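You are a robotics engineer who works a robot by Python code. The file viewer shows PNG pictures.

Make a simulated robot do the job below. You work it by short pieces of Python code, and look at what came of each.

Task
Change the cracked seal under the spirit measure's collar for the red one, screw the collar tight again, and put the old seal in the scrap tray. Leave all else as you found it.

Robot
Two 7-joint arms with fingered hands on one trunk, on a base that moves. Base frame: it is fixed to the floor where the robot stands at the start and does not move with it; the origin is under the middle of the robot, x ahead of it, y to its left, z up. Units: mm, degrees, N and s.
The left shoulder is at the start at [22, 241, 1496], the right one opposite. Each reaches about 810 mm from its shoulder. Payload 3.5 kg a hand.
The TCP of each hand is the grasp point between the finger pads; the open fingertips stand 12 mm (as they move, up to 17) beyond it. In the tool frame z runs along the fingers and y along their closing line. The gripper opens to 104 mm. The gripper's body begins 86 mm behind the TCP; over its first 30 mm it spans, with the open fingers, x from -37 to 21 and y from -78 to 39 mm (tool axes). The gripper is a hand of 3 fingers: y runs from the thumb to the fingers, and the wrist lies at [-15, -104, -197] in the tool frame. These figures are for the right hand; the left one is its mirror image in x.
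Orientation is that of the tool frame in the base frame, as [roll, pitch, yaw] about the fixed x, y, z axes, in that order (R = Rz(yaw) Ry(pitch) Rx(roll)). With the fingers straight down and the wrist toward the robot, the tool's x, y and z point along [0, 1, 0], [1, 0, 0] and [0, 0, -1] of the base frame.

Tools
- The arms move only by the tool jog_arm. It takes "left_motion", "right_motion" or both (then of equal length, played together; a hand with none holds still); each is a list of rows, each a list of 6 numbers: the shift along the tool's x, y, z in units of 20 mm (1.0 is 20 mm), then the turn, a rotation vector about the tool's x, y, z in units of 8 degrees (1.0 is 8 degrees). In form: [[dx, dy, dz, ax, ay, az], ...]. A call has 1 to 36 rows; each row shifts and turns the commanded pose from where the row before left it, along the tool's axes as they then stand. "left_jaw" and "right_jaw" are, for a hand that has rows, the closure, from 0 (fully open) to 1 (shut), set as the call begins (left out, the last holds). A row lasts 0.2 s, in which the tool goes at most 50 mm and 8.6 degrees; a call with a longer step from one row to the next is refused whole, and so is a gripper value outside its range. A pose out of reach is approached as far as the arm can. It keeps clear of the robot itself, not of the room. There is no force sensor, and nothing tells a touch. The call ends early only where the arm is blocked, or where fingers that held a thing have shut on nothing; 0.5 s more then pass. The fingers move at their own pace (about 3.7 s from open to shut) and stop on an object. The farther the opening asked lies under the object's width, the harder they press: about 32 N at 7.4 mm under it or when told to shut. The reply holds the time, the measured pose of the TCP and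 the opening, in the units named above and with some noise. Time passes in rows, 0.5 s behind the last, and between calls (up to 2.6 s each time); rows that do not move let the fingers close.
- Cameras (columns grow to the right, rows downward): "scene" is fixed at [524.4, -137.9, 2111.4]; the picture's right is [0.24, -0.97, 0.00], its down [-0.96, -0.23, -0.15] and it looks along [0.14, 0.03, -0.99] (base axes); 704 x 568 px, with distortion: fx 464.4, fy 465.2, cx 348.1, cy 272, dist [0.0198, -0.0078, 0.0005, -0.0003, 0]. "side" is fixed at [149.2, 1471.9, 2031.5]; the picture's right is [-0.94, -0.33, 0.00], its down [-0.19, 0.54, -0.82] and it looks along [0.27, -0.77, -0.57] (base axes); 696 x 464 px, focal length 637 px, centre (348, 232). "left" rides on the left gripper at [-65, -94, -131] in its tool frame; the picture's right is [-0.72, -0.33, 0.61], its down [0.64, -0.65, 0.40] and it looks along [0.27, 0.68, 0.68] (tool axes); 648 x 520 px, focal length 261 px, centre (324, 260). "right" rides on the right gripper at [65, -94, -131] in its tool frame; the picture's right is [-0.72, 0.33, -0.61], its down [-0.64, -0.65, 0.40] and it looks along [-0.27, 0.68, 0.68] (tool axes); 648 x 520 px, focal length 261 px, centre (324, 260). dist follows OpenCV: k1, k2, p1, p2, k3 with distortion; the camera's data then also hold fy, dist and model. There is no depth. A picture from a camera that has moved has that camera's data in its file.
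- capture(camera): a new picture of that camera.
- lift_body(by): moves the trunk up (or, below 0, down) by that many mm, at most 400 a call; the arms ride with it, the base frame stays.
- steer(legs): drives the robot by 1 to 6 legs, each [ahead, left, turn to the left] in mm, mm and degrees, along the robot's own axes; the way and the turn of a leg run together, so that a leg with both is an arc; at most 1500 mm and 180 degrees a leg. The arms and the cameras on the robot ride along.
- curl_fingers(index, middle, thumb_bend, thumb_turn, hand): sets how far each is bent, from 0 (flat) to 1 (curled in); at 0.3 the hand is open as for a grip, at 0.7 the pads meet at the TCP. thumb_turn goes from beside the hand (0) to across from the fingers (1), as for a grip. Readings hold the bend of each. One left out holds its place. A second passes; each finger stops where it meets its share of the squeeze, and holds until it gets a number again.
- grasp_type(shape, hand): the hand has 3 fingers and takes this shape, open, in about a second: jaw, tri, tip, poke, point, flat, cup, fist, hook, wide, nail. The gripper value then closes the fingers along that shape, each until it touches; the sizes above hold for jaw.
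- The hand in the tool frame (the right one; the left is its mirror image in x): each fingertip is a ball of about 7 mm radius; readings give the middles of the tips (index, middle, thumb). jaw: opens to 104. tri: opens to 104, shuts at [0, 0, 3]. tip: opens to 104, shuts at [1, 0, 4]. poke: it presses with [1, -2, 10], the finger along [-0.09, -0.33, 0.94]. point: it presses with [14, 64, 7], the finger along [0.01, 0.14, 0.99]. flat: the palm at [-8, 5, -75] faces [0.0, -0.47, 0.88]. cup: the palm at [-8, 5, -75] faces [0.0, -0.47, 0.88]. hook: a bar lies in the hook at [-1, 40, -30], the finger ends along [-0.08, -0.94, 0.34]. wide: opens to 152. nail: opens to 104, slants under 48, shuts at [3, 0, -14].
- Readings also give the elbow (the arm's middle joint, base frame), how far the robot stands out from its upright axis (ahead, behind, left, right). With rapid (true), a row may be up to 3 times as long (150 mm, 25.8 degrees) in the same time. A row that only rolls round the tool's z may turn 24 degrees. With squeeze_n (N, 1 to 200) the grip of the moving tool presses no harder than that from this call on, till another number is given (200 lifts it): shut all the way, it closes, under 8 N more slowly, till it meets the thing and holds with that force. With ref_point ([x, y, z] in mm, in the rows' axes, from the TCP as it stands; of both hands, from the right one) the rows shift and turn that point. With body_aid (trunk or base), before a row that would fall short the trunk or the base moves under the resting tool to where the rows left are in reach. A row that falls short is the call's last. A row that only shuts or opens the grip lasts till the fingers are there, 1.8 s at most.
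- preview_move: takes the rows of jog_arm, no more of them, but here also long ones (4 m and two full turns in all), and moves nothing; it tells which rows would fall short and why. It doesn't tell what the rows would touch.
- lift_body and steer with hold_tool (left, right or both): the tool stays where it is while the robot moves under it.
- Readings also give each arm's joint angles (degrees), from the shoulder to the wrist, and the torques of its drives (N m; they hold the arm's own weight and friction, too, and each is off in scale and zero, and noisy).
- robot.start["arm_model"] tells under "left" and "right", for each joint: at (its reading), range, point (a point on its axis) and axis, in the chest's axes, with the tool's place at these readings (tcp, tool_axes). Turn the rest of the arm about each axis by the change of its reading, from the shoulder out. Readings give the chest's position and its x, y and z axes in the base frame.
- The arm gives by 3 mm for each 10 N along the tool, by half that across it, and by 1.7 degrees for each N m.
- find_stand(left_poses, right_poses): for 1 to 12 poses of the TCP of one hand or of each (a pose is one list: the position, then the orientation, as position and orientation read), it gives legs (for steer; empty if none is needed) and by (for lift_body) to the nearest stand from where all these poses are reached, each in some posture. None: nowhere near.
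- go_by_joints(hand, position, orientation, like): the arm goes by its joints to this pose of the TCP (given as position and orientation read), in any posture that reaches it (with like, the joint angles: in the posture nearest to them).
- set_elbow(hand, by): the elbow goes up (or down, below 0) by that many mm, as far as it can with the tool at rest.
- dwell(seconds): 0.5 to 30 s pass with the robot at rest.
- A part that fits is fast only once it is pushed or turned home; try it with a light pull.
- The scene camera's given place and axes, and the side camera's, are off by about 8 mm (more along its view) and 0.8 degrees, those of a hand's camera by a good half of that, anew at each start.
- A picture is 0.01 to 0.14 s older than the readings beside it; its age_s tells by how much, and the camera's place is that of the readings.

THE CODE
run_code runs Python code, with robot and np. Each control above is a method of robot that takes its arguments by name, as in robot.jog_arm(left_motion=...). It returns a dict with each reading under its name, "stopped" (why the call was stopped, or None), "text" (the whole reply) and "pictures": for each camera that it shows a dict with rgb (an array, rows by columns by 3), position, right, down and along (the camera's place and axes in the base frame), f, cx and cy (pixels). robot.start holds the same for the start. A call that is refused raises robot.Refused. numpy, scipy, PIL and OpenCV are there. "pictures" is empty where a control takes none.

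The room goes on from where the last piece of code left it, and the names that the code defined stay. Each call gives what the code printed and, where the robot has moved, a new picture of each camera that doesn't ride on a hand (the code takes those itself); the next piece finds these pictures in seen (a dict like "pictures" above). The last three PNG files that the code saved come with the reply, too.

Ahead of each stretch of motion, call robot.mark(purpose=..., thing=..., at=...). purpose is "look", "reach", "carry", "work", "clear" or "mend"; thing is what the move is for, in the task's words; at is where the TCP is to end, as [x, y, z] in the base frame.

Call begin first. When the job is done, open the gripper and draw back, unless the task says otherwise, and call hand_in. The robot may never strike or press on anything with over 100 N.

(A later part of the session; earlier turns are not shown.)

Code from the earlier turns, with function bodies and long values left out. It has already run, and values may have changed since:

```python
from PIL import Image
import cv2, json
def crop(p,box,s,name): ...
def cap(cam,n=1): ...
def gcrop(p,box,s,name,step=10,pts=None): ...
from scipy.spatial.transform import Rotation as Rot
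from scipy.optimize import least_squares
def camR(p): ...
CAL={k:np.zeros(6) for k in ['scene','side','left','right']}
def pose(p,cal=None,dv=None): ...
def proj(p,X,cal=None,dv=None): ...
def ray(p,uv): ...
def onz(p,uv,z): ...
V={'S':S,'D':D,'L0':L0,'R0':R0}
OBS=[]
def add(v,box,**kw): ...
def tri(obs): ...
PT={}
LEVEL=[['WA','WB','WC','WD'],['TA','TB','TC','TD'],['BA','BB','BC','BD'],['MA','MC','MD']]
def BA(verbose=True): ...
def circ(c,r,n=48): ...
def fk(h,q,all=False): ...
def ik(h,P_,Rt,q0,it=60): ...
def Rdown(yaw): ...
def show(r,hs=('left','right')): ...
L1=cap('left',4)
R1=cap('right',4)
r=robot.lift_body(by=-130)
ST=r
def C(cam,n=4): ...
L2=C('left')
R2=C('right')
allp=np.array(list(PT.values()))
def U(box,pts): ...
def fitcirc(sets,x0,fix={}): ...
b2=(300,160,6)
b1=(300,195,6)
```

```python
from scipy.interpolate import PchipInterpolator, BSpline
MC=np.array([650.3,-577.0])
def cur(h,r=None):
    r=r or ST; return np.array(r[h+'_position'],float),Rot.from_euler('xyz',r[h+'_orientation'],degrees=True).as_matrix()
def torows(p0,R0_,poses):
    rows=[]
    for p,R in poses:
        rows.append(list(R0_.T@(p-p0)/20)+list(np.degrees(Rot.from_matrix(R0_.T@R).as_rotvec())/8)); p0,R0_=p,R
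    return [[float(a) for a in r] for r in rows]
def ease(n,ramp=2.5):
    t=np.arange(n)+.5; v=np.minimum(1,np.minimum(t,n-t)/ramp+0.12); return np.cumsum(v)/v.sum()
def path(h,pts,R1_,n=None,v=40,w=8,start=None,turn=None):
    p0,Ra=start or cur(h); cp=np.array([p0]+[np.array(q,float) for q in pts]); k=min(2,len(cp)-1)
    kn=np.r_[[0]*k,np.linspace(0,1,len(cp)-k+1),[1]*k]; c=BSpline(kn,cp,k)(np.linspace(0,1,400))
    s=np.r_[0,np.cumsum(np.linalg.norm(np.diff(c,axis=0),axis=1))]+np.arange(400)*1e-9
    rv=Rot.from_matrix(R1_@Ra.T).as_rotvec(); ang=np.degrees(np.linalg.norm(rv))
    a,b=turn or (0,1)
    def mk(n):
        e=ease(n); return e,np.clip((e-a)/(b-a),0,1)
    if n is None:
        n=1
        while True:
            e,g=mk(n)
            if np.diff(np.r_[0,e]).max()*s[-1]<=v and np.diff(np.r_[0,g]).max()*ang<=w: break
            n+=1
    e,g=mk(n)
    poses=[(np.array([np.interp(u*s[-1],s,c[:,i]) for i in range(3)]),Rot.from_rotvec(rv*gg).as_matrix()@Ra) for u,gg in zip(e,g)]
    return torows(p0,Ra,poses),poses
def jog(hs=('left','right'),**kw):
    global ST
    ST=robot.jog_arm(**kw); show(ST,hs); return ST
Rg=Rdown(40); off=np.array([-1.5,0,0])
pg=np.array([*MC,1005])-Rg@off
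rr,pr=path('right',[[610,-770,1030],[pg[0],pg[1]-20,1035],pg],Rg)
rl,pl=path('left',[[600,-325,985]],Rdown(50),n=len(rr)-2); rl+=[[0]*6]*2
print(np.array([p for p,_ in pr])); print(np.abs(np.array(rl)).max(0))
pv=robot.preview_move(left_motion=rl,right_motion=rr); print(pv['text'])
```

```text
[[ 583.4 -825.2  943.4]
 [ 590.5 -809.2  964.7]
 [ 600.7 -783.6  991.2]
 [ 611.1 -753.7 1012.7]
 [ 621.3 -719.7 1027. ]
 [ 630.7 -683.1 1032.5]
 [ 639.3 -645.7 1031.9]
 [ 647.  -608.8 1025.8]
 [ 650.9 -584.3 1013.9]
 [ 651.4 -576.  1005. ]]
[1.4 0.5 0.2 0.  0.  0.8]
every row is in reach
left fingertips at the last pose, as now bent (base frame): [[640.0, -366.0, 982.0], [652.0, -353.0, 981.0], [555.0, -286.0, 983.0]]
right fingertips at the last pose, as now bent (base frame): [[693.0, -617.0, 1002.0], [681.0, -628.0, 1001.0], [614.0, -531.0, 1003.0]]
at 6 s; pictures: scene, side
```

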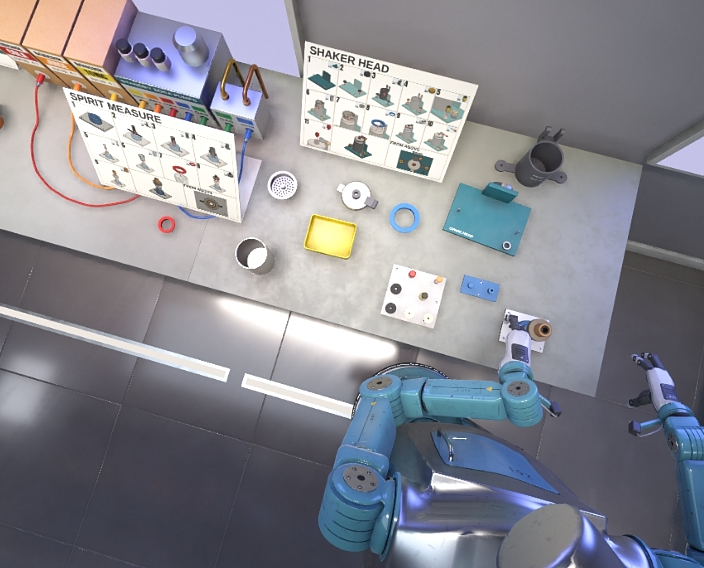

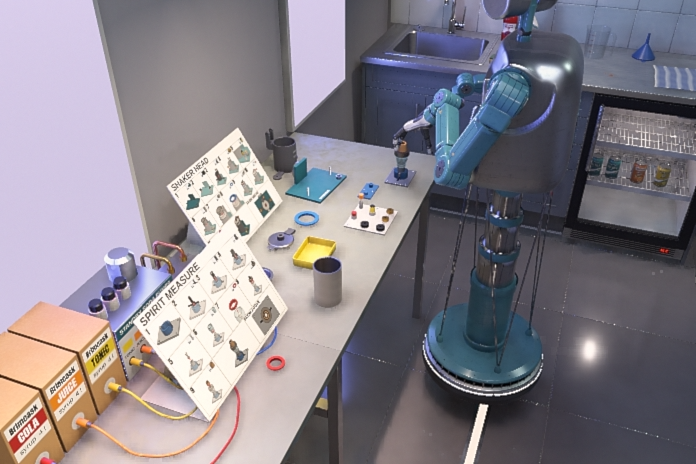

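```python
robot.mark(purpose='reach',thing="spirit measure's collar",at=pg.tolist())
jog(left_motion=rl,right_motion=rr,right_jaw=0.3,left_jaw=0.38)
L3=C('left');R3=C('right')
model=np.vstack([circ([*MC,980],15),circ([*MC,950],28),circ([*MC,936],28)])
allp=np.array(list(PT.values()))
gcrop(L3,(0,0,648,520),2,'a.png',50,pts=proj(L3,np.vstack([allp,model])));gcrop(R3,(130,180,430,480),4,'b.png',pts=proj(R3,np.vstack([allp,model])))
```

```text
t 8.9 stopped None base [236.9, -437.7, 0.0] chest [251.1, -438.4, 1366.3]
left [600.5, -324.0, 984.2] [179.9, 0.3, 50.1] gap 64.8 tips [[-5.6, 39.1, 3.8], [10.5, 39.6, 3.8], [-0.3, -39.7, 3.5]]
   q [24.3, 42.6, -51.8, 124.9, 30.4, -65.6, 23.2] tq [6.73, 2.85, 3.06, 3.43, -0.28, 0.84, 0.06] elb [378.8, -12.3, 1153.3]
right [649.9, -576.0, 1005.4] [179.9, 0.2, 39.9] gap 74.6 tips [[6.1, 43.0, 4.5], [-10.4, 42.5, 4.8], [0.3, -44.2, 3.7]]
   q [17.5, -0.3, -35.2, 109.1, -31.4, -114.5, 69.2] tq [7.63, -2.48, 0.67, 4.28, -0.55, 0.33, 0.04] elb [375.9, -658.8, 1080.6]
at 9 s; pictures: scene, side, a.png, b.png
```

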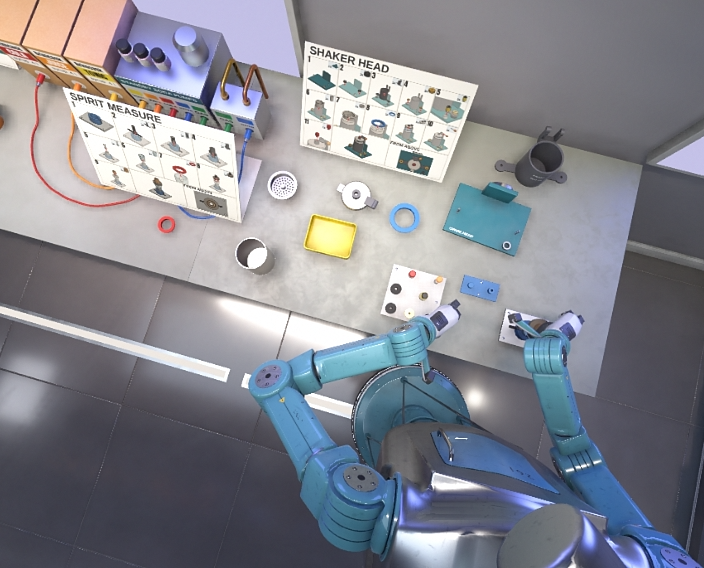

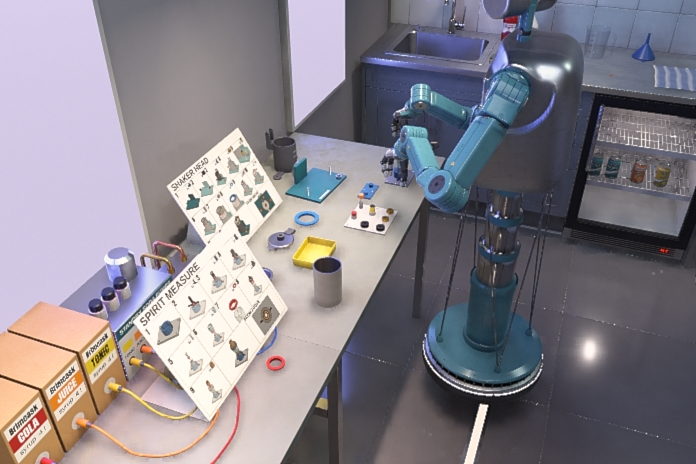

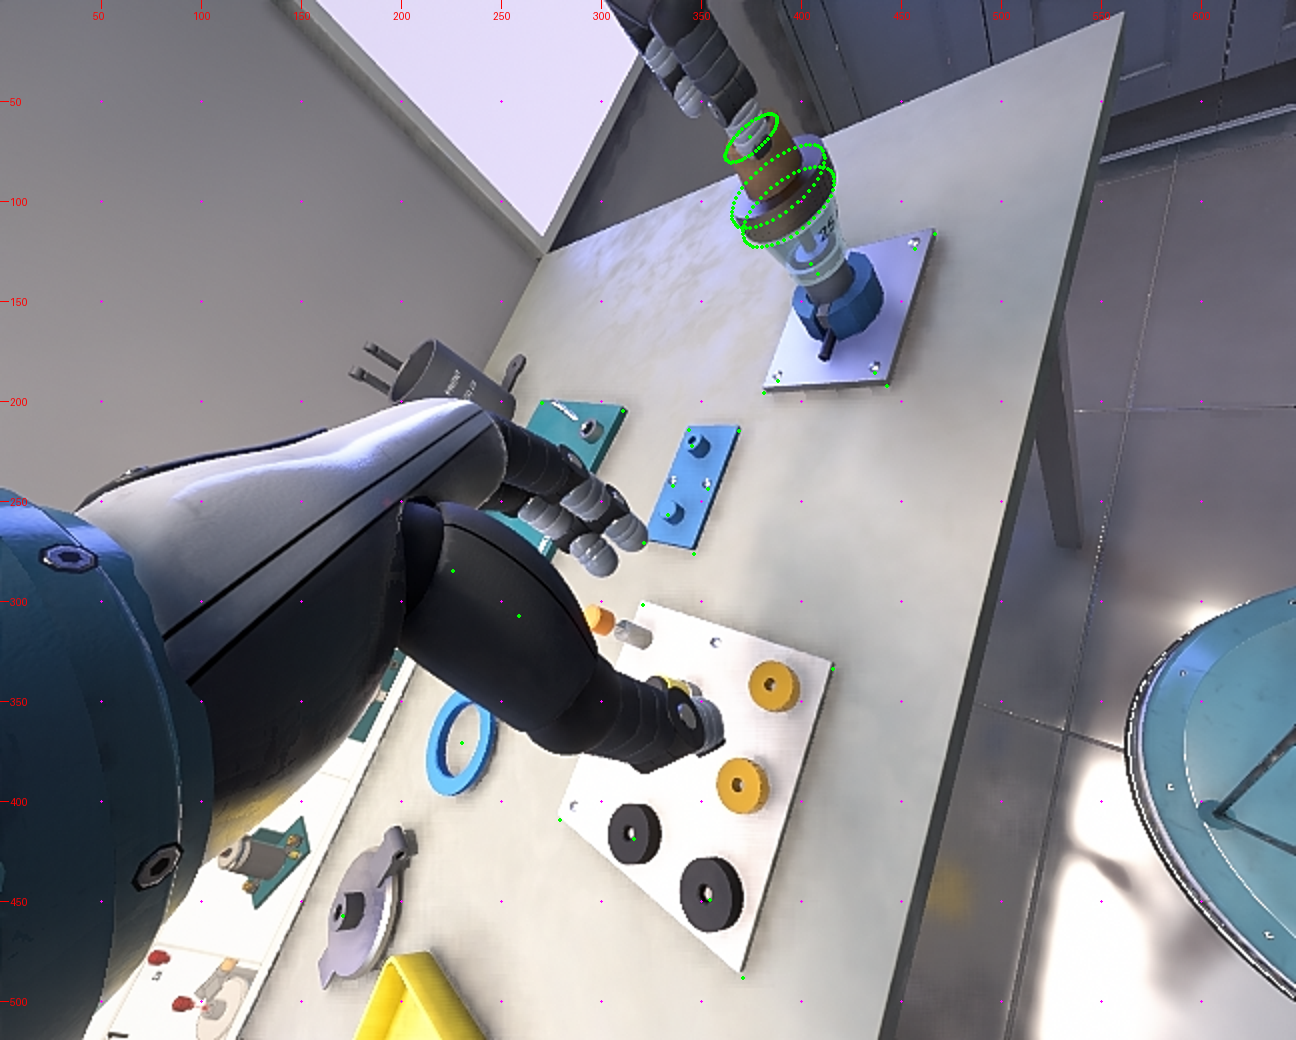

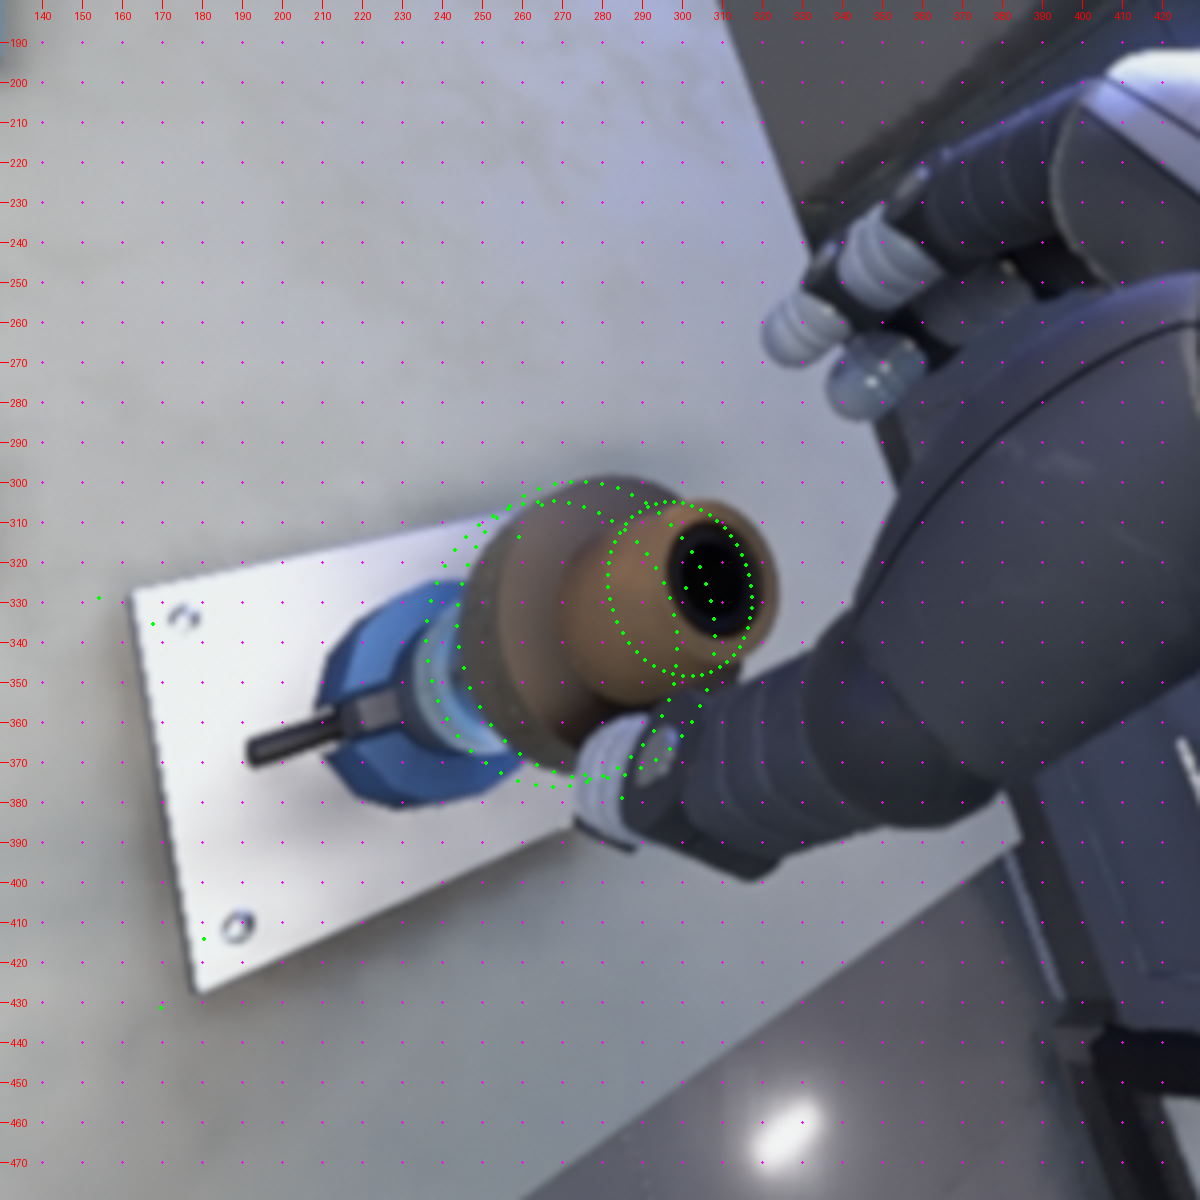

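```python
def tips(h,r=None):
    r=r or ST; p,R=cur(h,r); return p+np.array(r[h+'_fingertips'])@R.T
for h,p in(('left',L3),('right',R3)):
    pp,R=cur(h); print(h,np.round(R.T@(p['position']-pp),2).tolist(),np.round(R.T@camR(p),4).tolist())
T3=ST
i1=gcrop(L3,(280,245,340,305),8,None,pts=proj(L3,tips('left'))); i2=gcrop(R3,(310,235,370,295),8,None,pts=proj(R3,tips('right')))
i3=gcrop(L2,(270,225,330,285),8,None,pts=proj(L2,tips('left',r))); i4=gcrop(R2,(320,225,380,285),8,None,pts=proj(R2,tips('right',r)))
W=Image.new('RGB',(960,960)); W.paste(i1,(0,0)); W.paste(i2,(480,0)); W.paste(i3,(0,480)); W.paste(i4,(480,480)); W.save('a.png')
gcrop(L3,(260,20,480,290),5,'b.png',pts=proj(L3,tips('right')))
gcrop(R3,(0,0,330,330),4,'c.png',pts=proj(R3,allp))
```

```text
left [-65.79, -94.46, -131.62] [[-0.7187, 0.6409, 0.2696], [-0.3253, -0.6526, 0.6843], [0.6145, 0.4041, 0.6776]]
right [65.91, -93.01, -130.99] [[-0.719, -0.6414, -0.2677], [0.3265, -0.6517, 0.6846], [-0.6136, 0.4048, 0.678]]
at 9 s; pictures: a.png, b.png, c.png
```

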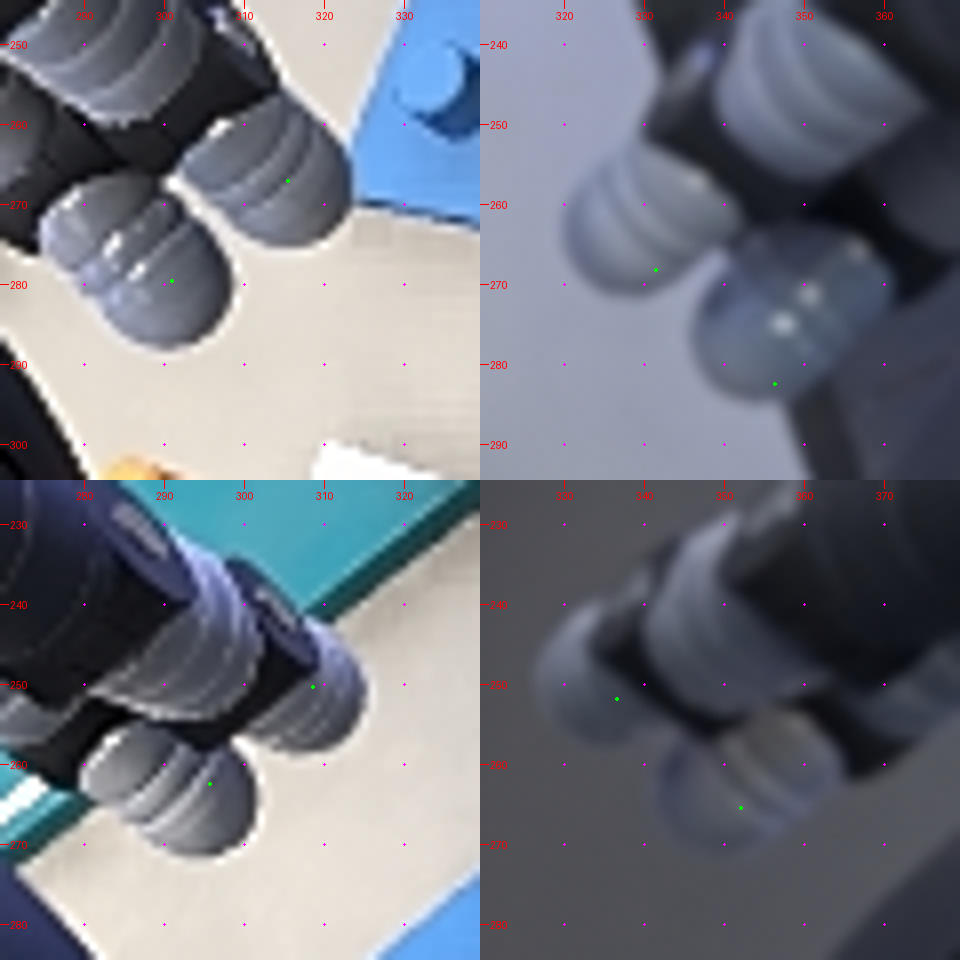

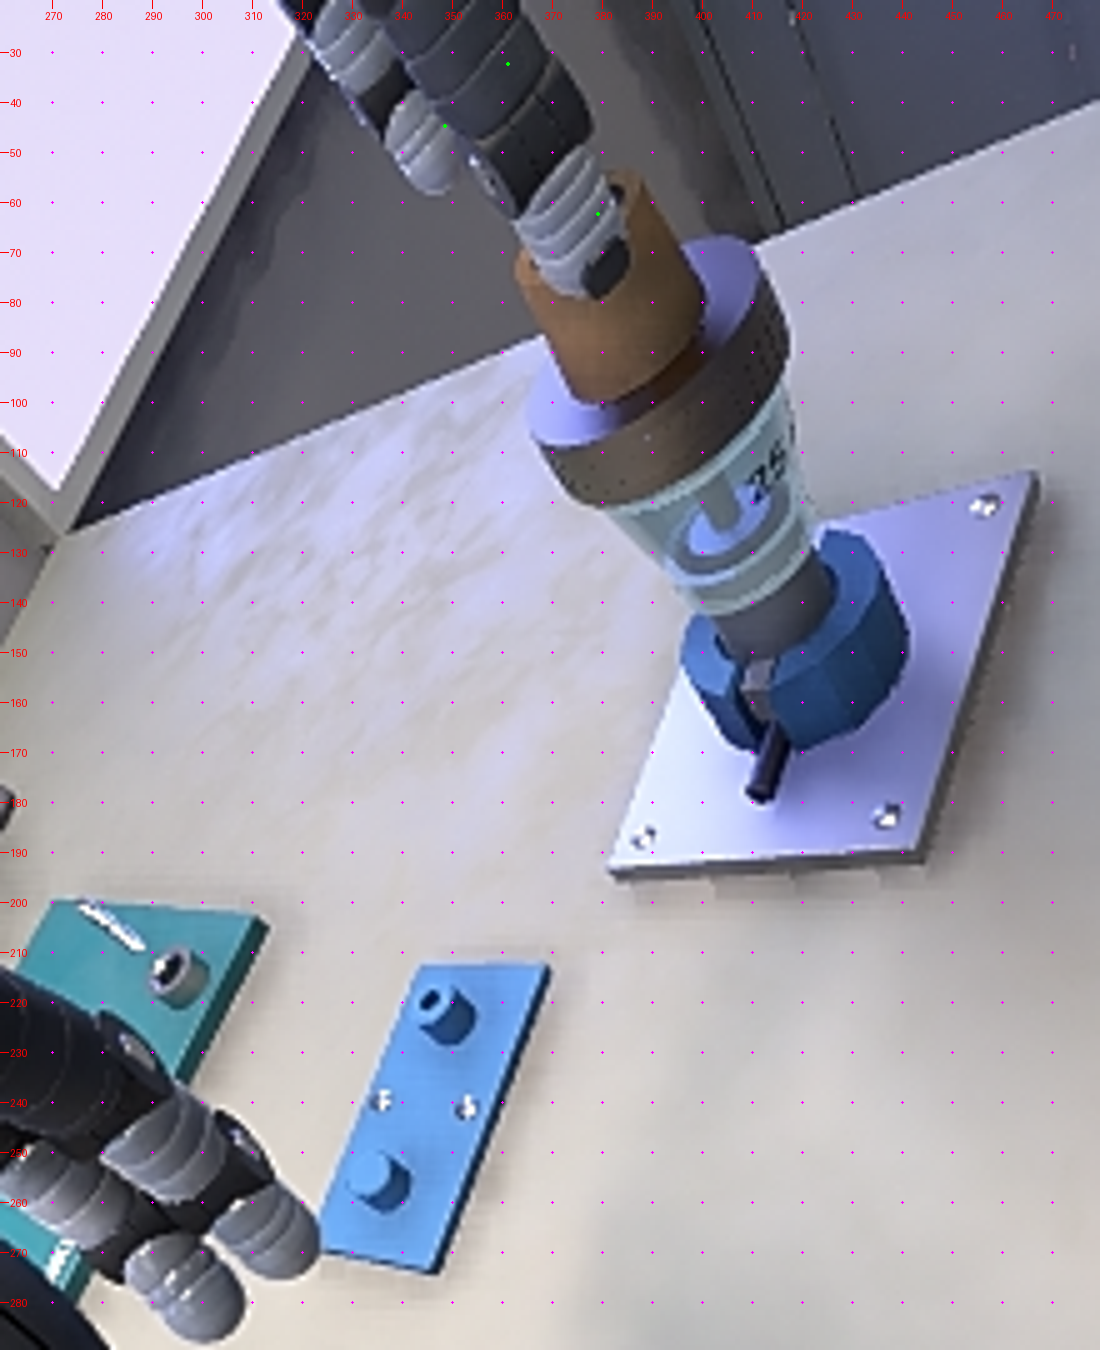

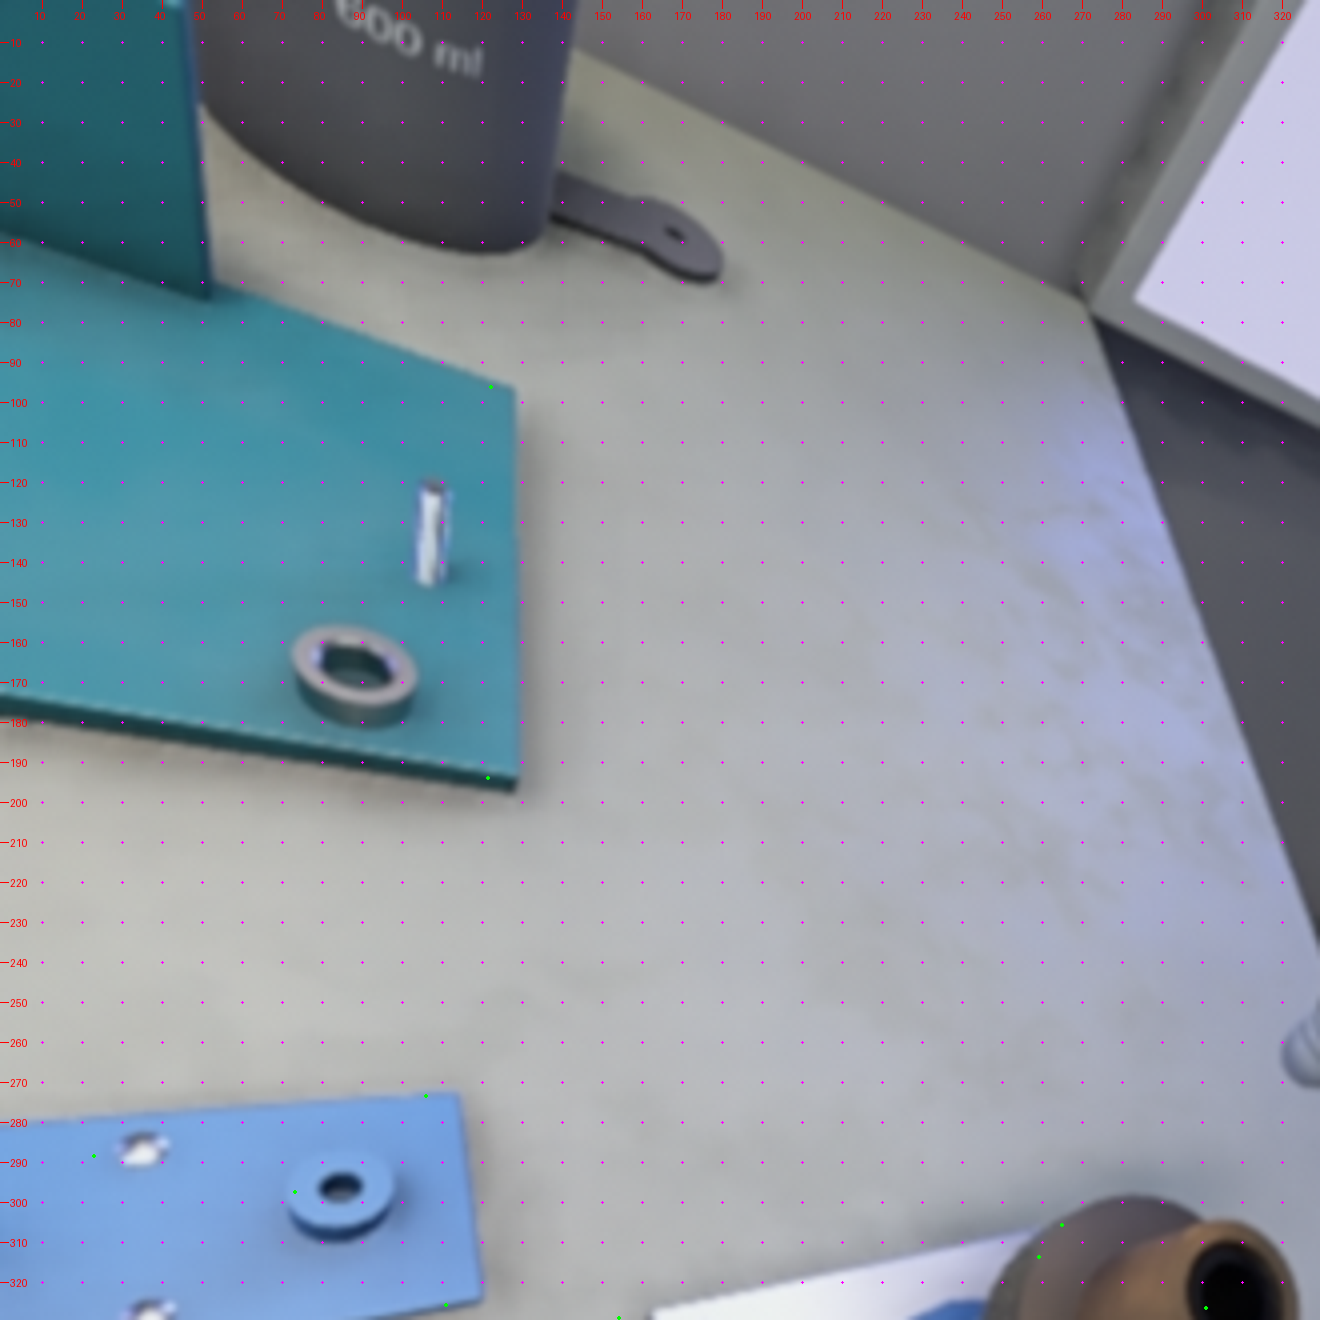

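```python
L3b=C('left');R3b=C('right')
rc=robot.capture(camera='right'); print({k:v for k,v in rc.items() if k!='pictures'})
for a,b in((L3,L3b),(R3,R3b)):
    print(a['position'],b['position'],np.degrees(Rot.from_matrix(camR(b)@camR(a).T).as_rotvec()).round(3).tolist())
    g1=cv2.cvtColor(a['rgb'],cv2.COLOR_RGB2GRAY);g2=cv2.cvtColor(b['rgb'],cv2.COLOR_RGB2GRAY)
    q=proj(a,np.array([PT[k] for k in('MA','MD','TC','peg2','cork')])).astype(np.float32)
    q2,_,_=cv2.calcOpticalFlowPyrLK(g1,g2,q,None,winSize=(31,31)); print((q2-q).round(2).tolist())
```

```text
{'stopped': None, 'text': 'taken', 'taken': ''}
[ 486.1 -313.2 1116. ] [ 486.1 -313.2 1116. ] [0.0, 0.0, 0.0]
[[0.009999999776482582, -0.0], [0.0, -0.019999999552965164], [-0.029999999329447746, 0.03999999910593033], [0.019999999552965164, 0.009999999776482582], [0.0, -0.009999999776482582]]
[ 641.  -461.9 1136. ] [ 641.  -461.9 1136. ] [0.0, 0.0, 0.0]
[[0.0, 0.009999999776482582], [0.0, -0.0], [0.029999999329447746, 0.009999999776482582], [-0.0, 0.0], [-0.0, -0.0]]
at 9 s; pictures: none, as the robot has not moved
```

```python
V.update(L3=L3,R3=R3)
add('L3',(260,20,5),MA=(607,869),MD=(917,848),MC=(1031,470),MSA=(643,836),MSD=(887,816),MSC=(985,505),TB=(52,899),TC=(257,915),BB=(419,965),BC=(545,964),BD=(434,1268),peg2=(430,1000),peg1=(368,1170),BS1=(381,1100),BS2=(467,1107))
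add('L3',(0,0,2),WB=(642.5,600.5),WC=(833,662),WD=(741,972),WA=(558.5,815),K1=(630.5,832.5),K2=(707.5,893),lid=(340,911))
add('R3',(0,0,4),TB=(516,388),TC=(517,776),BB=(458,1092),BC=(481,1299),peg2=(341,1186),BS1=(143,1149))
add('R3',(130,180,4),MA=(132,591),MD=(197,994),MSA=(183,618),MSD=(238,927),cork=(716,579))
FIX=[]
def addfix(v,box,X,px,s=1.0): FIX.append((v,np.array(X),U(box,[px])[0],s))
tl=tips('left',T3);tr=tips('right',T3)
addfix('L3',(280,245,8),tl[0],(288,183));addfix('L3',(280,245,8),tl[1],(168,286))
addfix('R3',(310,235,8),tr[0],(150,230));addfix('R3',(310,235,8),tr[1],(276,337))
tl2=tips('left',r);tr2=tips('right',r)
addfix('L2',(270,225,8),tl2[0],(304,212));addfix('L2',(270,225,8),tl2[1],(196,315))
addfix('R2',(320,225,8),tr2[0],(118,202));addfix('R2',(320,225,8),tr2[1],(241,312))
def BA2(sp=0.6,sr=0.1,verbose=True):
    names=sorted({k for _,k,_ in OBS if sum(1 for o in OBS if o[1]==k)>1})
    X0=[PT[k] if k in PT else tri([(V[v],uv) for v,k2,uv in OBS if k2==k]) for k in names]
    cams=list(CAL); vs=[v for v in V if V[v]['cam'] in('left','right')]; n0=24+6*len(vs)
    ob={v:([names.index(k) for vv,k,uv in OBS if vv==v and k in names],np.array([uv for vv,k,uv in OBS if vv==v and k in names])) for v in V}
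    def un(x): return {c:x[6*i:6*i+6] for i,c in enumerate(cams)},{v:x[24+6*i:30+6*i] for i,v in enumerate(vs)},x[n0:].reshape(-1,3)
    def f(x):
        c,dv,X=un(x); r=[]
        for v,(ix,uv) in ob.items():
            if len(ix): r.append(((proj(V[v],X[ix],c[V[v]['cam']],dv.get(v))-uv)/0.4).ravel())
        for v,Xf,uv,s in FIX: r.append((proj(V[v],Xf,c[V[v]['cam']],np.zeros(6))-uv)/s)
        for k in cams:
            s=(5,0.5) if k in('scene','side') else (3,0.3)
            r+=[c[k][:3]/s[0],c[k][3:]/s[1]]
        for v in vs: r+=[dv[v][:3]/sp,dv[v][3:]/sr]
        for g in LEVEL:
            z=np.array([X[names.index(k)][2] for k in g]); r.append((z-z.mean())/0.2)
        return np.concatenate(r)
    s=least_squares(f,np.r_[np.concatenate([CAL[c] for c in cams]),np.zeros(6*len(vs)),np.ravel(X0)],loss='soft_l1',f_scale=2)
    c,dv,X=un(s.x); CAL.update(c); PT.update(dict(zip(names,X)))
    for v in vs: V[v]['dv']=dv[v]
    print('cost',s.cost,len(s.fun))
    if verbose:
        for k in c: print(k,np.round(c[k],2).tolist())
        for k in dv: print(k,np.round(dv[k],2).tolist())
        for k in ('cork','MA','MC','WA','red'): print(k,PT[k])
        print('fix',[ (proj(V[v],Xf,None,np.zeros(6))-uv).round(1).tolist() for v,Xf,uv,s in FIX])
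BA2(); BA2(3,0.3)
```

```text
cost 65.53332586307168 438
scene [0.88, 4.07, -4.63, -0.46, -0.76, -0.0]
side [1.81, -2.44, 0.27, 0.53, 0.22, 0.32]
left [1.79, -0.03, -8.02, 0.09, 0.58, 0.14]
right [-0.84, 0.09, 1.93, -0.15, 0.26, -0.08]
L0 [-0.04, 0.09, 0.36, -0.01, 0.0, -0.05]
R0 [0.4, -0.08, 0.27, -0.05, -0.06, 0.0]
L1 [-0.41, 0.17, 0.04, -0.01, 0.04, 0.04]
L2 [-0.07, -0.41, 0.06, -0.0, -0.02, 0.0]
R2 [0.18, 0.07, 0.29, 0.03, -0.03, -0.02]
L3 [0.03, -0.09, -0.73, 0.01, 0.04, -0.02]
R3 [-0.01, 0.29, -0.48, 0.05, 0.04, 0.02]
cork [ 645.5 -579.5  985.2]
MA [ 691.7 -522.2  845.3]
MC [ 599.2 -638.4  845.4]
WA [ 739.5 -198.9  843.2]
red [696.1 447.2 844.1]
fix [[-1.2, 0.3], [-0.5, -0.4], [0.8, 1.4], [-0.4, 2.1], [0.1, 0.3], [1.0, -0.8], [-0.2, -0.9], [-0.3, -1.3]]
cost 57.793836806623105 438
scene [1.87, 3.0, -2.94, -0.46, -0.83, -0.04]
side [1.16, -2.45, 0.74, 0.48, 0.2, 0.28]
left [1.8, -0.22, -4.66, 0.04, 0.47, 0.11]
right [-0.31, 0.27, 2.44, -0.16, 0.1, -0.13]
L0 [-0.45, -0.12, 2.04, -0.03, 0.17, -0.13]
R0 [2.26, 0.63, -0.27, -0.11, -0.02, -0.01]
L1 [-1.85, 0.05, 0.11, -0.1, 0.03, 0.03]
L2 [-1.09, -1.54, -0.19, 0.06, -0.02, 0.03]
R2 [1.57, 0.22, 0.13, -0.03, 0.05, 0.01]
L3 [-0.8, 1.43, -0.63, 0.0, 0.13, -0.08]
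R3 [1.65, 1.06, -2.74, 0.03, 0.01, 0.02]
cork [ 647.2 -579.   982.7]
MA [ 693.2 -521.5  843.1]
MC [ 600.8 -637.6  843.2]
WA [ 740.8 -198.   841.2]
red [696.9 448.3 842.9]
fix [[-0.9, 0.4], [-0.4, -0.1], [0.8, 1.2], [-0.3, 1.9], [0.3, 0.2], [1.1, -0.8], [-0.1, -1.2], [-0.2, -1.5]]
at 9 s; pictures: none, as the robot has not moved
```

```python
addfix('L3',(260,20,5),tr[0],(428,166));addfix('L3',(260,20,5),tr[2],(586,258))
BA2(0.5,0.08)
b3=(130,180,4);bl3=(260,20,5)
ck=[(L2,U(b2,[(487,250),(550,305),(686,180),(620,128),(540,160),(640,268)])),(L1,U(b1,[(785,385),(860,443),(945,365),(875,306)])),(R3,U(b3,[(700,499),(755,525),(779,595),(760,650)]))]
ct=[(L2,U(b2,[(492,375),(530,455),(620,481),(720,457),(800,390),(853,270),(825,200),(745,167)])),(L1,U(b1,[(768,445),(810,527),(900,556),(1000,512),(1052,420),(1020,345),(950,310)])),(R3,U(b3,[(612,474),(660,485),(498,610),(520,700)])),(L3,U(bl3,[(527,415),(560,447),(650,410),(730,330),(758,262),(725,235)]))]
cb=[(L2,U(b2,[(600,517),(680,534),(760,513),(830,460),(875,395)])),(L1,U(b1,[(930,582),(1000,563),(1055,512)])),(R3,U(b3,[(456,640),(480,715),(530,760)])),(L3,U(bl3,[(610,508),(700,468),(770,390)]))]
c1=fitcirc(ck,[650,-577,980,15]);c2=fitcirc(ct,[650,-577,950,28]);c3=fitcirc(cb,[650,-577,940,28],{0:c2[0][0],1:c2[0][1],3:c2[0][3]});print(c1,c2,c3,np.mean([PT[k] for k in('MA','MB','MC','MD')],0))
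```

```text
cost 73.10813441056797 442
scene [0.78, 4.58, -6.29, -0.45, -0.76, 0.01]
side [2.15, -2.77, -0.1, 0.54, 0.22, 0.37]
left [1.96, -0.09, -9.62, 0.16, 0.54, 0.17]
right [-0.85, 0.31, 0.88, -0.12, 0.33, -0.06]
L0 [-0.02, 0.23, 0.24, 0.01, 0.01, -0.01]
R0 [0.28, -0.08, 0.25, -0.04, -0.05, -0.01]
L1 [-0.38, 0.27, -0.01, 0.02, 0.06, 0.06]
L2 [0.01, -0.15, -0.02, 0.01, -0.02, 0.02]
R2 [0.12, 0.0, 0.27, 0.02, -0.04, -0.03]
L3 [0.24, -0.18, -0.81, 0.01, 0.03, -0.01]
R3 [-0.2, -0.04, -0.14, 0.0, 0.05, 0.01]
cork [ 644.9 -579.8  985.9]
MA [ 691.2 -522.5  846.3]
MC [ 598.5 -638.6  846.4]
WA [ 739.  -198.9  844.3]
red [695.8 447.3 845.5]
fix [[-1.2, 0.6], [-0.4, -0.2], [0.4, 1.3], [-0.8, 1.9], [0.1, 0.7], [1.1, -0.5], [-0.6, -0.9], [-0.8, -1.4], [1.7, -1.6], [-0.6, -1.9]]
(array([ 645.1, -579.7,  985.8,   14.7]), 0.18) (array([ 645.1, -579.8,  957.9,   27.8]), 0.44) (array([ 645.1, -579.8,  939.9,   27.8]), 0.3) [ 644.9 -580.4  846.3]
at 9 s; pictures: none, as the robot has not moved
```

```python
MC=np.array([645.0,-579.9]); ZT=841.0
off=np.array([-1.0,-0.4,0])
def at_axis(yaw,z,o=None):
    R=Rdown(yaw); return np.array([*MC,z])-R@(off if o is None else o),R
pg,Rg=at_axis(40,953)
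rr,pr=path('right',[pg+[0,0,25],pg],Rg,v=20)
robot.mark(purpose='reach',thing="spirit measure's collar",at=pg.tolist())
jog(('right',),right_motion=rr)
def model(z0=0): return np.vstack([circ([*MC,985.8+z0],14.7),circ([*MC,957+z0],27.8),circ([*MC,941+z0],27.8)])
def two(z0=0,name='a.png',m=True):
    L=C('left');R=C('right')
    i1=gcrop(L,(320,20,470,200),5,None,pts=proj(L,model(z0)) if m else None); i2=gcrop(R,(200,230,400,450),4,None,pts=proj(R,model(z0)) if m else None)
    W=Image.new('RGB',(1550,900)); W.paste(i1,(0,0)); W.paste(i2,(750,0)); W.save(name); return L,R
L4,R4=two(); print(pg)
```

```text
t 10.1 stopped None base [236.9, -437.6, 0.0] chest [251.1, -438.5, 1366.3]
right [648.4, -580.6, 954.1] [-179.6, 0.2, 39.8] gap 74.6 tips [[6.1, 43.0, 4.5], [-10.4, 42.5, 4.8], [0.3, -44.2, 3.7]]
   q [13.1, 0.9, -34.4, 103.6, -30.7, -105.6, 73.8] tq [6.81, -2.38, 0.52, 4.83, -0.57, 0.35, 0.09] elb [354.6, -666.7, 1074.6]
[ 646.  -579.6  953. ]
at 10 s; pictures: scene, side, a.png
```

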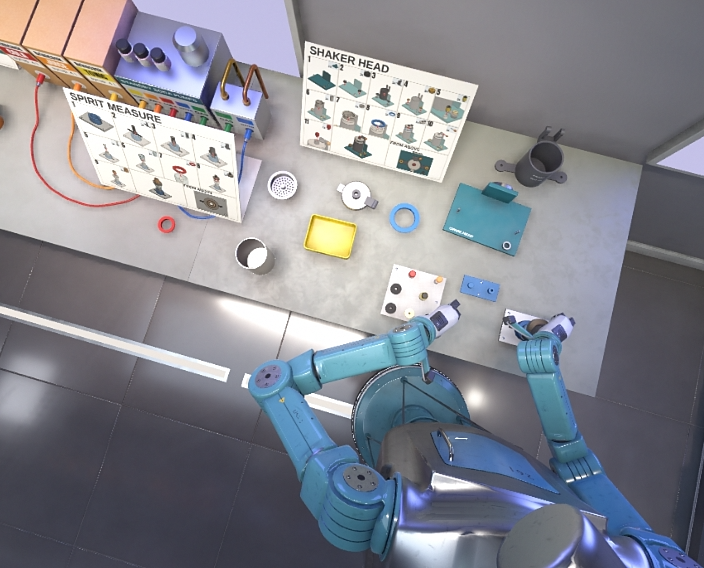

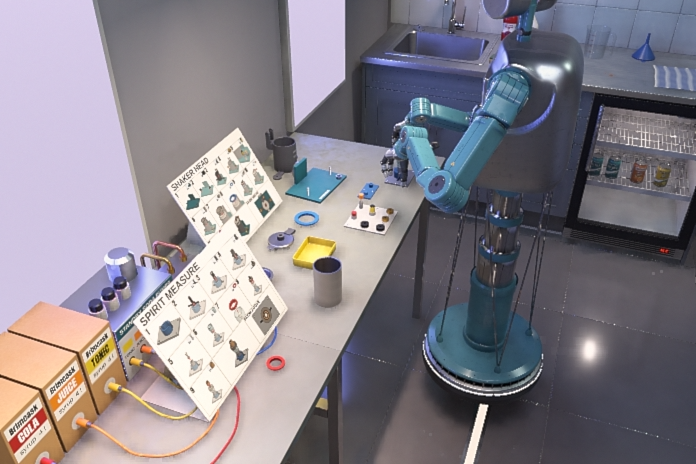

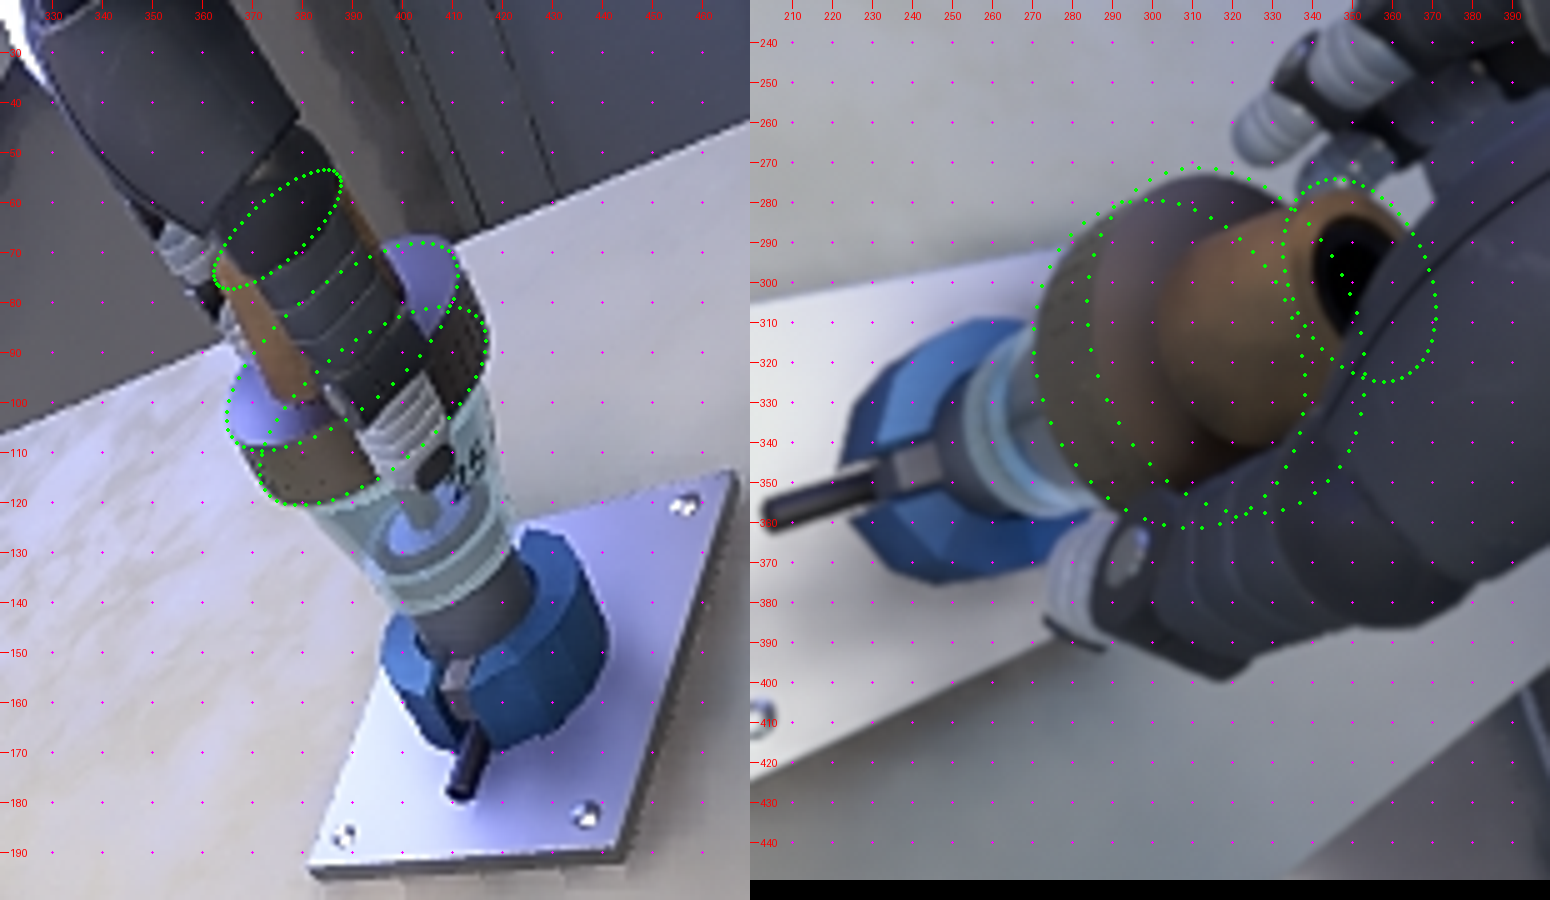

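```python
def apply(pose_,rows):
    p,R=pose_
    for w in rows:
        w=np.array(w,float); p=p+R@w[:3]*20; R=R@Rot.from_rotvec(np.radians(w[3:]*8)).as_matrix()
    return p,R
CMD={'right':apply((np.array([651.45,-576.04,1005.0]),Rdown(40)),rr),'left':(np.array([600,-325,985.]),Rdown(50))}
def eul(R): return Rot.from_matrix(R).as_euler('xyz',degrees=True)
LOG=[]
def jog(hs=None,**kw):
    global ST
    ST=robot.jog_arm(**kw); hh=[h for h in('left','right') if h+'_motion' in kw]
    show(ST,hs or hh)
    for h in hh:
        CMD[h]=apply(CMD[h],kw[h+'_motion']); p,R=cur(h)
        print('   cmd',CMD[h][0],eul(CMD[h][1]),'err',p-CMD[h][0],np.degrees(Rot.from_matrix(R@CMD[h][1].T).as_rotvec()))
    LOG.append(({k:v for k,v in ST.items() if k!='pictures'},dict(CMD)))
    return ST
def go(h,pts,R,**k): return path(h,pts,R,start=CMD[h],**k)[0]
Z=[[0.]*6]
rr=go('right',[pg+[0,0,-0.5]],Rg,n=1)+Z*4
robot.mark(purpose='reach',thing="spirit measure's collar",at=pg.tolist())
jog(right_motion=rr,right_jaw=1.0,squeeze_n=32)
print(ST['text'][:300])
L5,R5=two()
def turnrows(y0,y1,z0,z1,w=8.3,o=None,n=None):
    if n is None:
        n=1
        while np.diff(np.r_[0,ease(n)]).max()*abs(y1-y0)>w: n+=1
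    return torows(*CMD['right'],[at_axis(y0+(y1-y0)*u,z0+(z1-z0)*u,o) for u in ease(n)])
rr=turnrows(40,240,952.5,953.5); print(len(rr)); print(robot.preview_move(right_motion=rr)['text'])
```

```text
t 11.6 stopped None base [236.9, -437.7, 0.0] chest [251.1, -438.5, 1366.3]
right [645.5, -579.2, 952.8] [-179.6, 0.1, 40.0] gap 48.1 tips [[6.1, 28.6, 4.1], [-10.6, 28.5, 3.0], [0.4, -35.9, 2.6]]
   q [12.9, 0.9, -34.5, 103.6, -30.8, -105.6, 73.9] tq [7.02, -2.69, 0.45, 4.54, -0.63, 0.41, 0.11] elb [351.1, -668.7, 1071.5]
   cmd [ 646.  -579.6  952.5] [180.   0.  40.] err [-0.5  0.4  0.3] [ 0.2  0.3 -0. ]
time_s: 11.6
left_position: [600.5, -323.9, 984.0]
left_orientation: [179.9, 0.3, 50.1]
left_finger_gap: 64.8
left_shape: jaw
left_bend: [0.45, 0.45, 0.45, 0.99]
left_fingertips: [[-5.6, 39.1, 3.8], [10.5, 39.6, 3.8], [-0.3, -39.7, 3.5]]
left_joint angles: [24.3, 42.6, -51.8, 124.9, 30.4, -65.6, 23.
27
every row is in reach
right fingertips at the last pose, as now bent (base frame): [[618.0, -571.0, 949.0], [626.0, -556.0, 950.0], [675.0, -598.0, 950.0]]
at 12 s; pictures: scene, side, a.png
```

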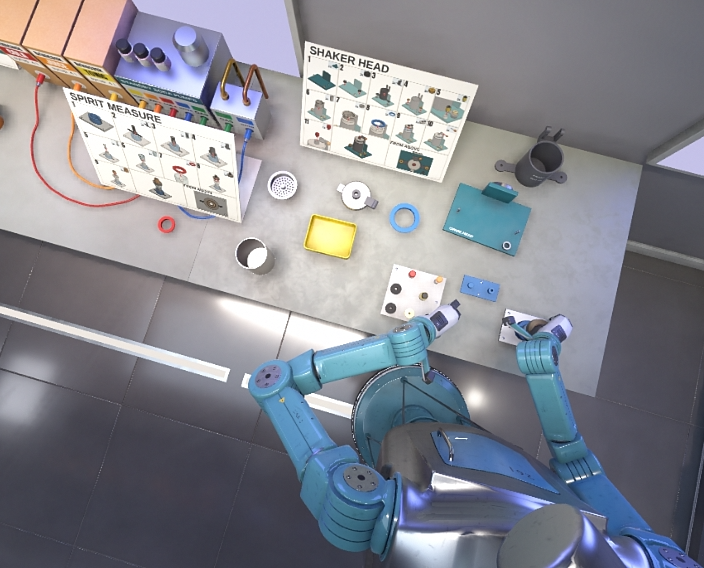

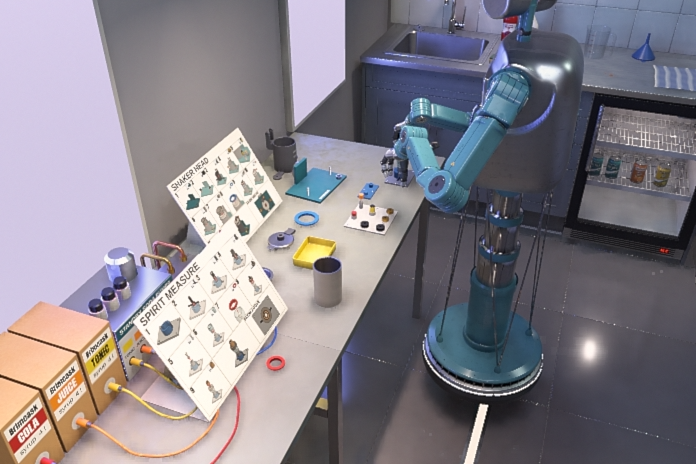

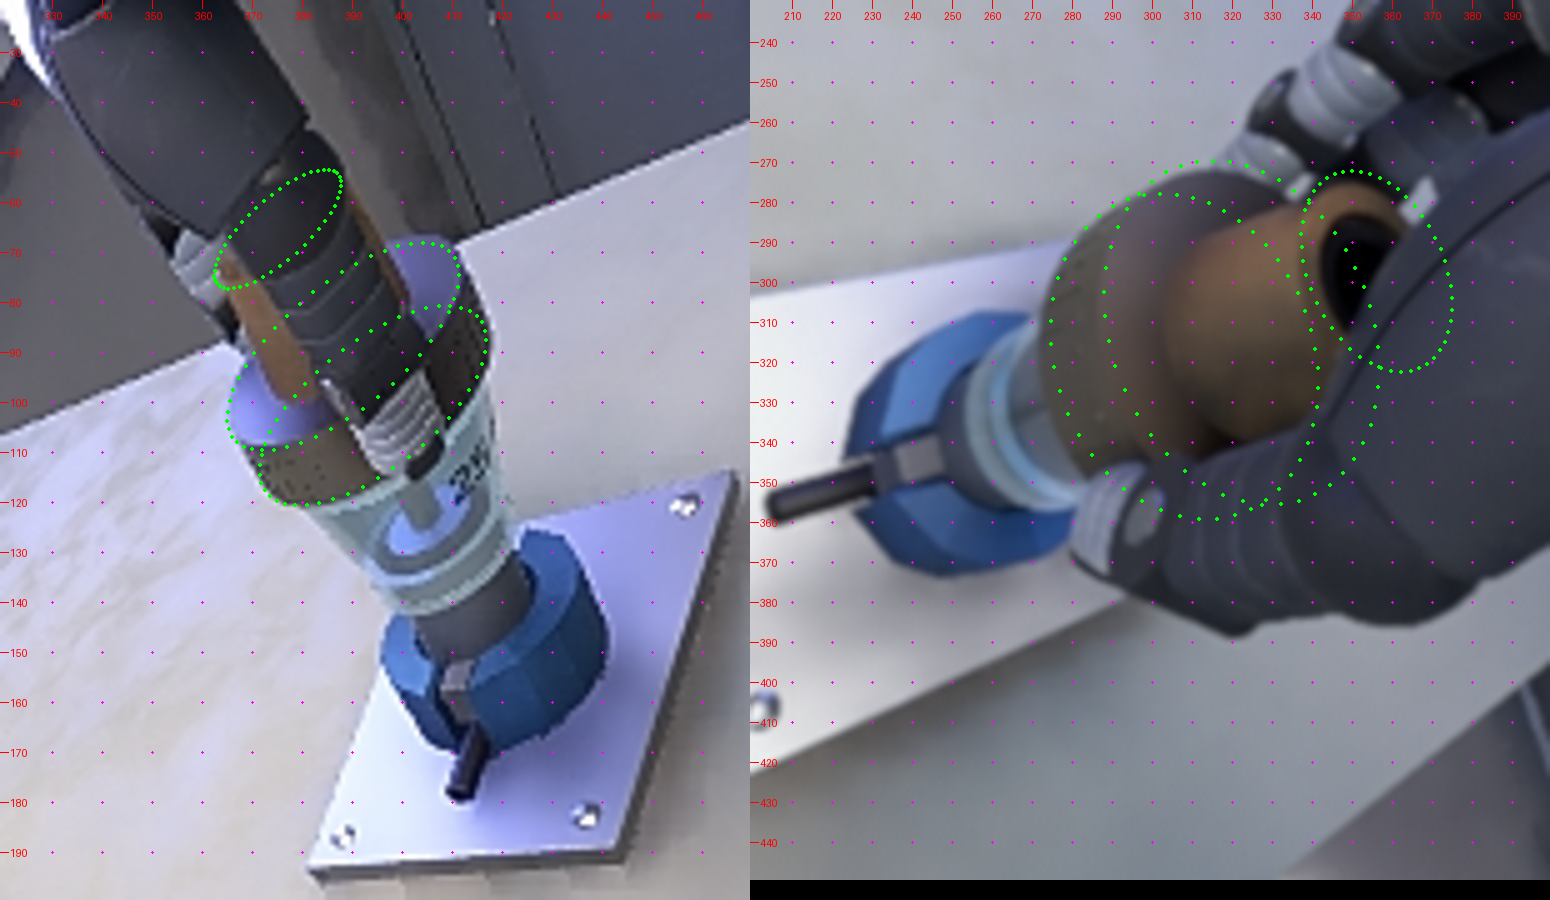

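```python
off=np.array([-1.0,-2.4,0])
rr=turnrows(40,85,952.5,952.8,w=7)
robot.mark(purpose='work',thing="spirit measure's collar",at=at_axis(240,953.5)[0].tolist())
jog(right_motion=rr)
L6,R6=two()
```

```text
t 14.0 stopped None base [236.9, -437.7, 0.0] chest [249.9, -438.6, 1365.4]
right [648.3, -579.1, 952.4] [-179.8, 0.0, 85.0] gap 38.4 tips [[8.3, 27.1, 3.8], [-11.1, 29.2, 3.5], [-4.7, -33.2, 3.3]]
   q [11.2, 19.7, -36.8, 115.5, -4.4, -84.2, 45.5] tq [6.72, 0.23, 1.92, 3.89, -0.53, 0.34, 0.0] elb [342.3, -765.8, 1082.9]
   cmd [ 647.5 -579.1  952.8] [180.   0.  85.] err [ 0.8  0.  -0.4] [ 0.   0.2 -0. ]
at 14 s; pictures: scene, side, a.png
```

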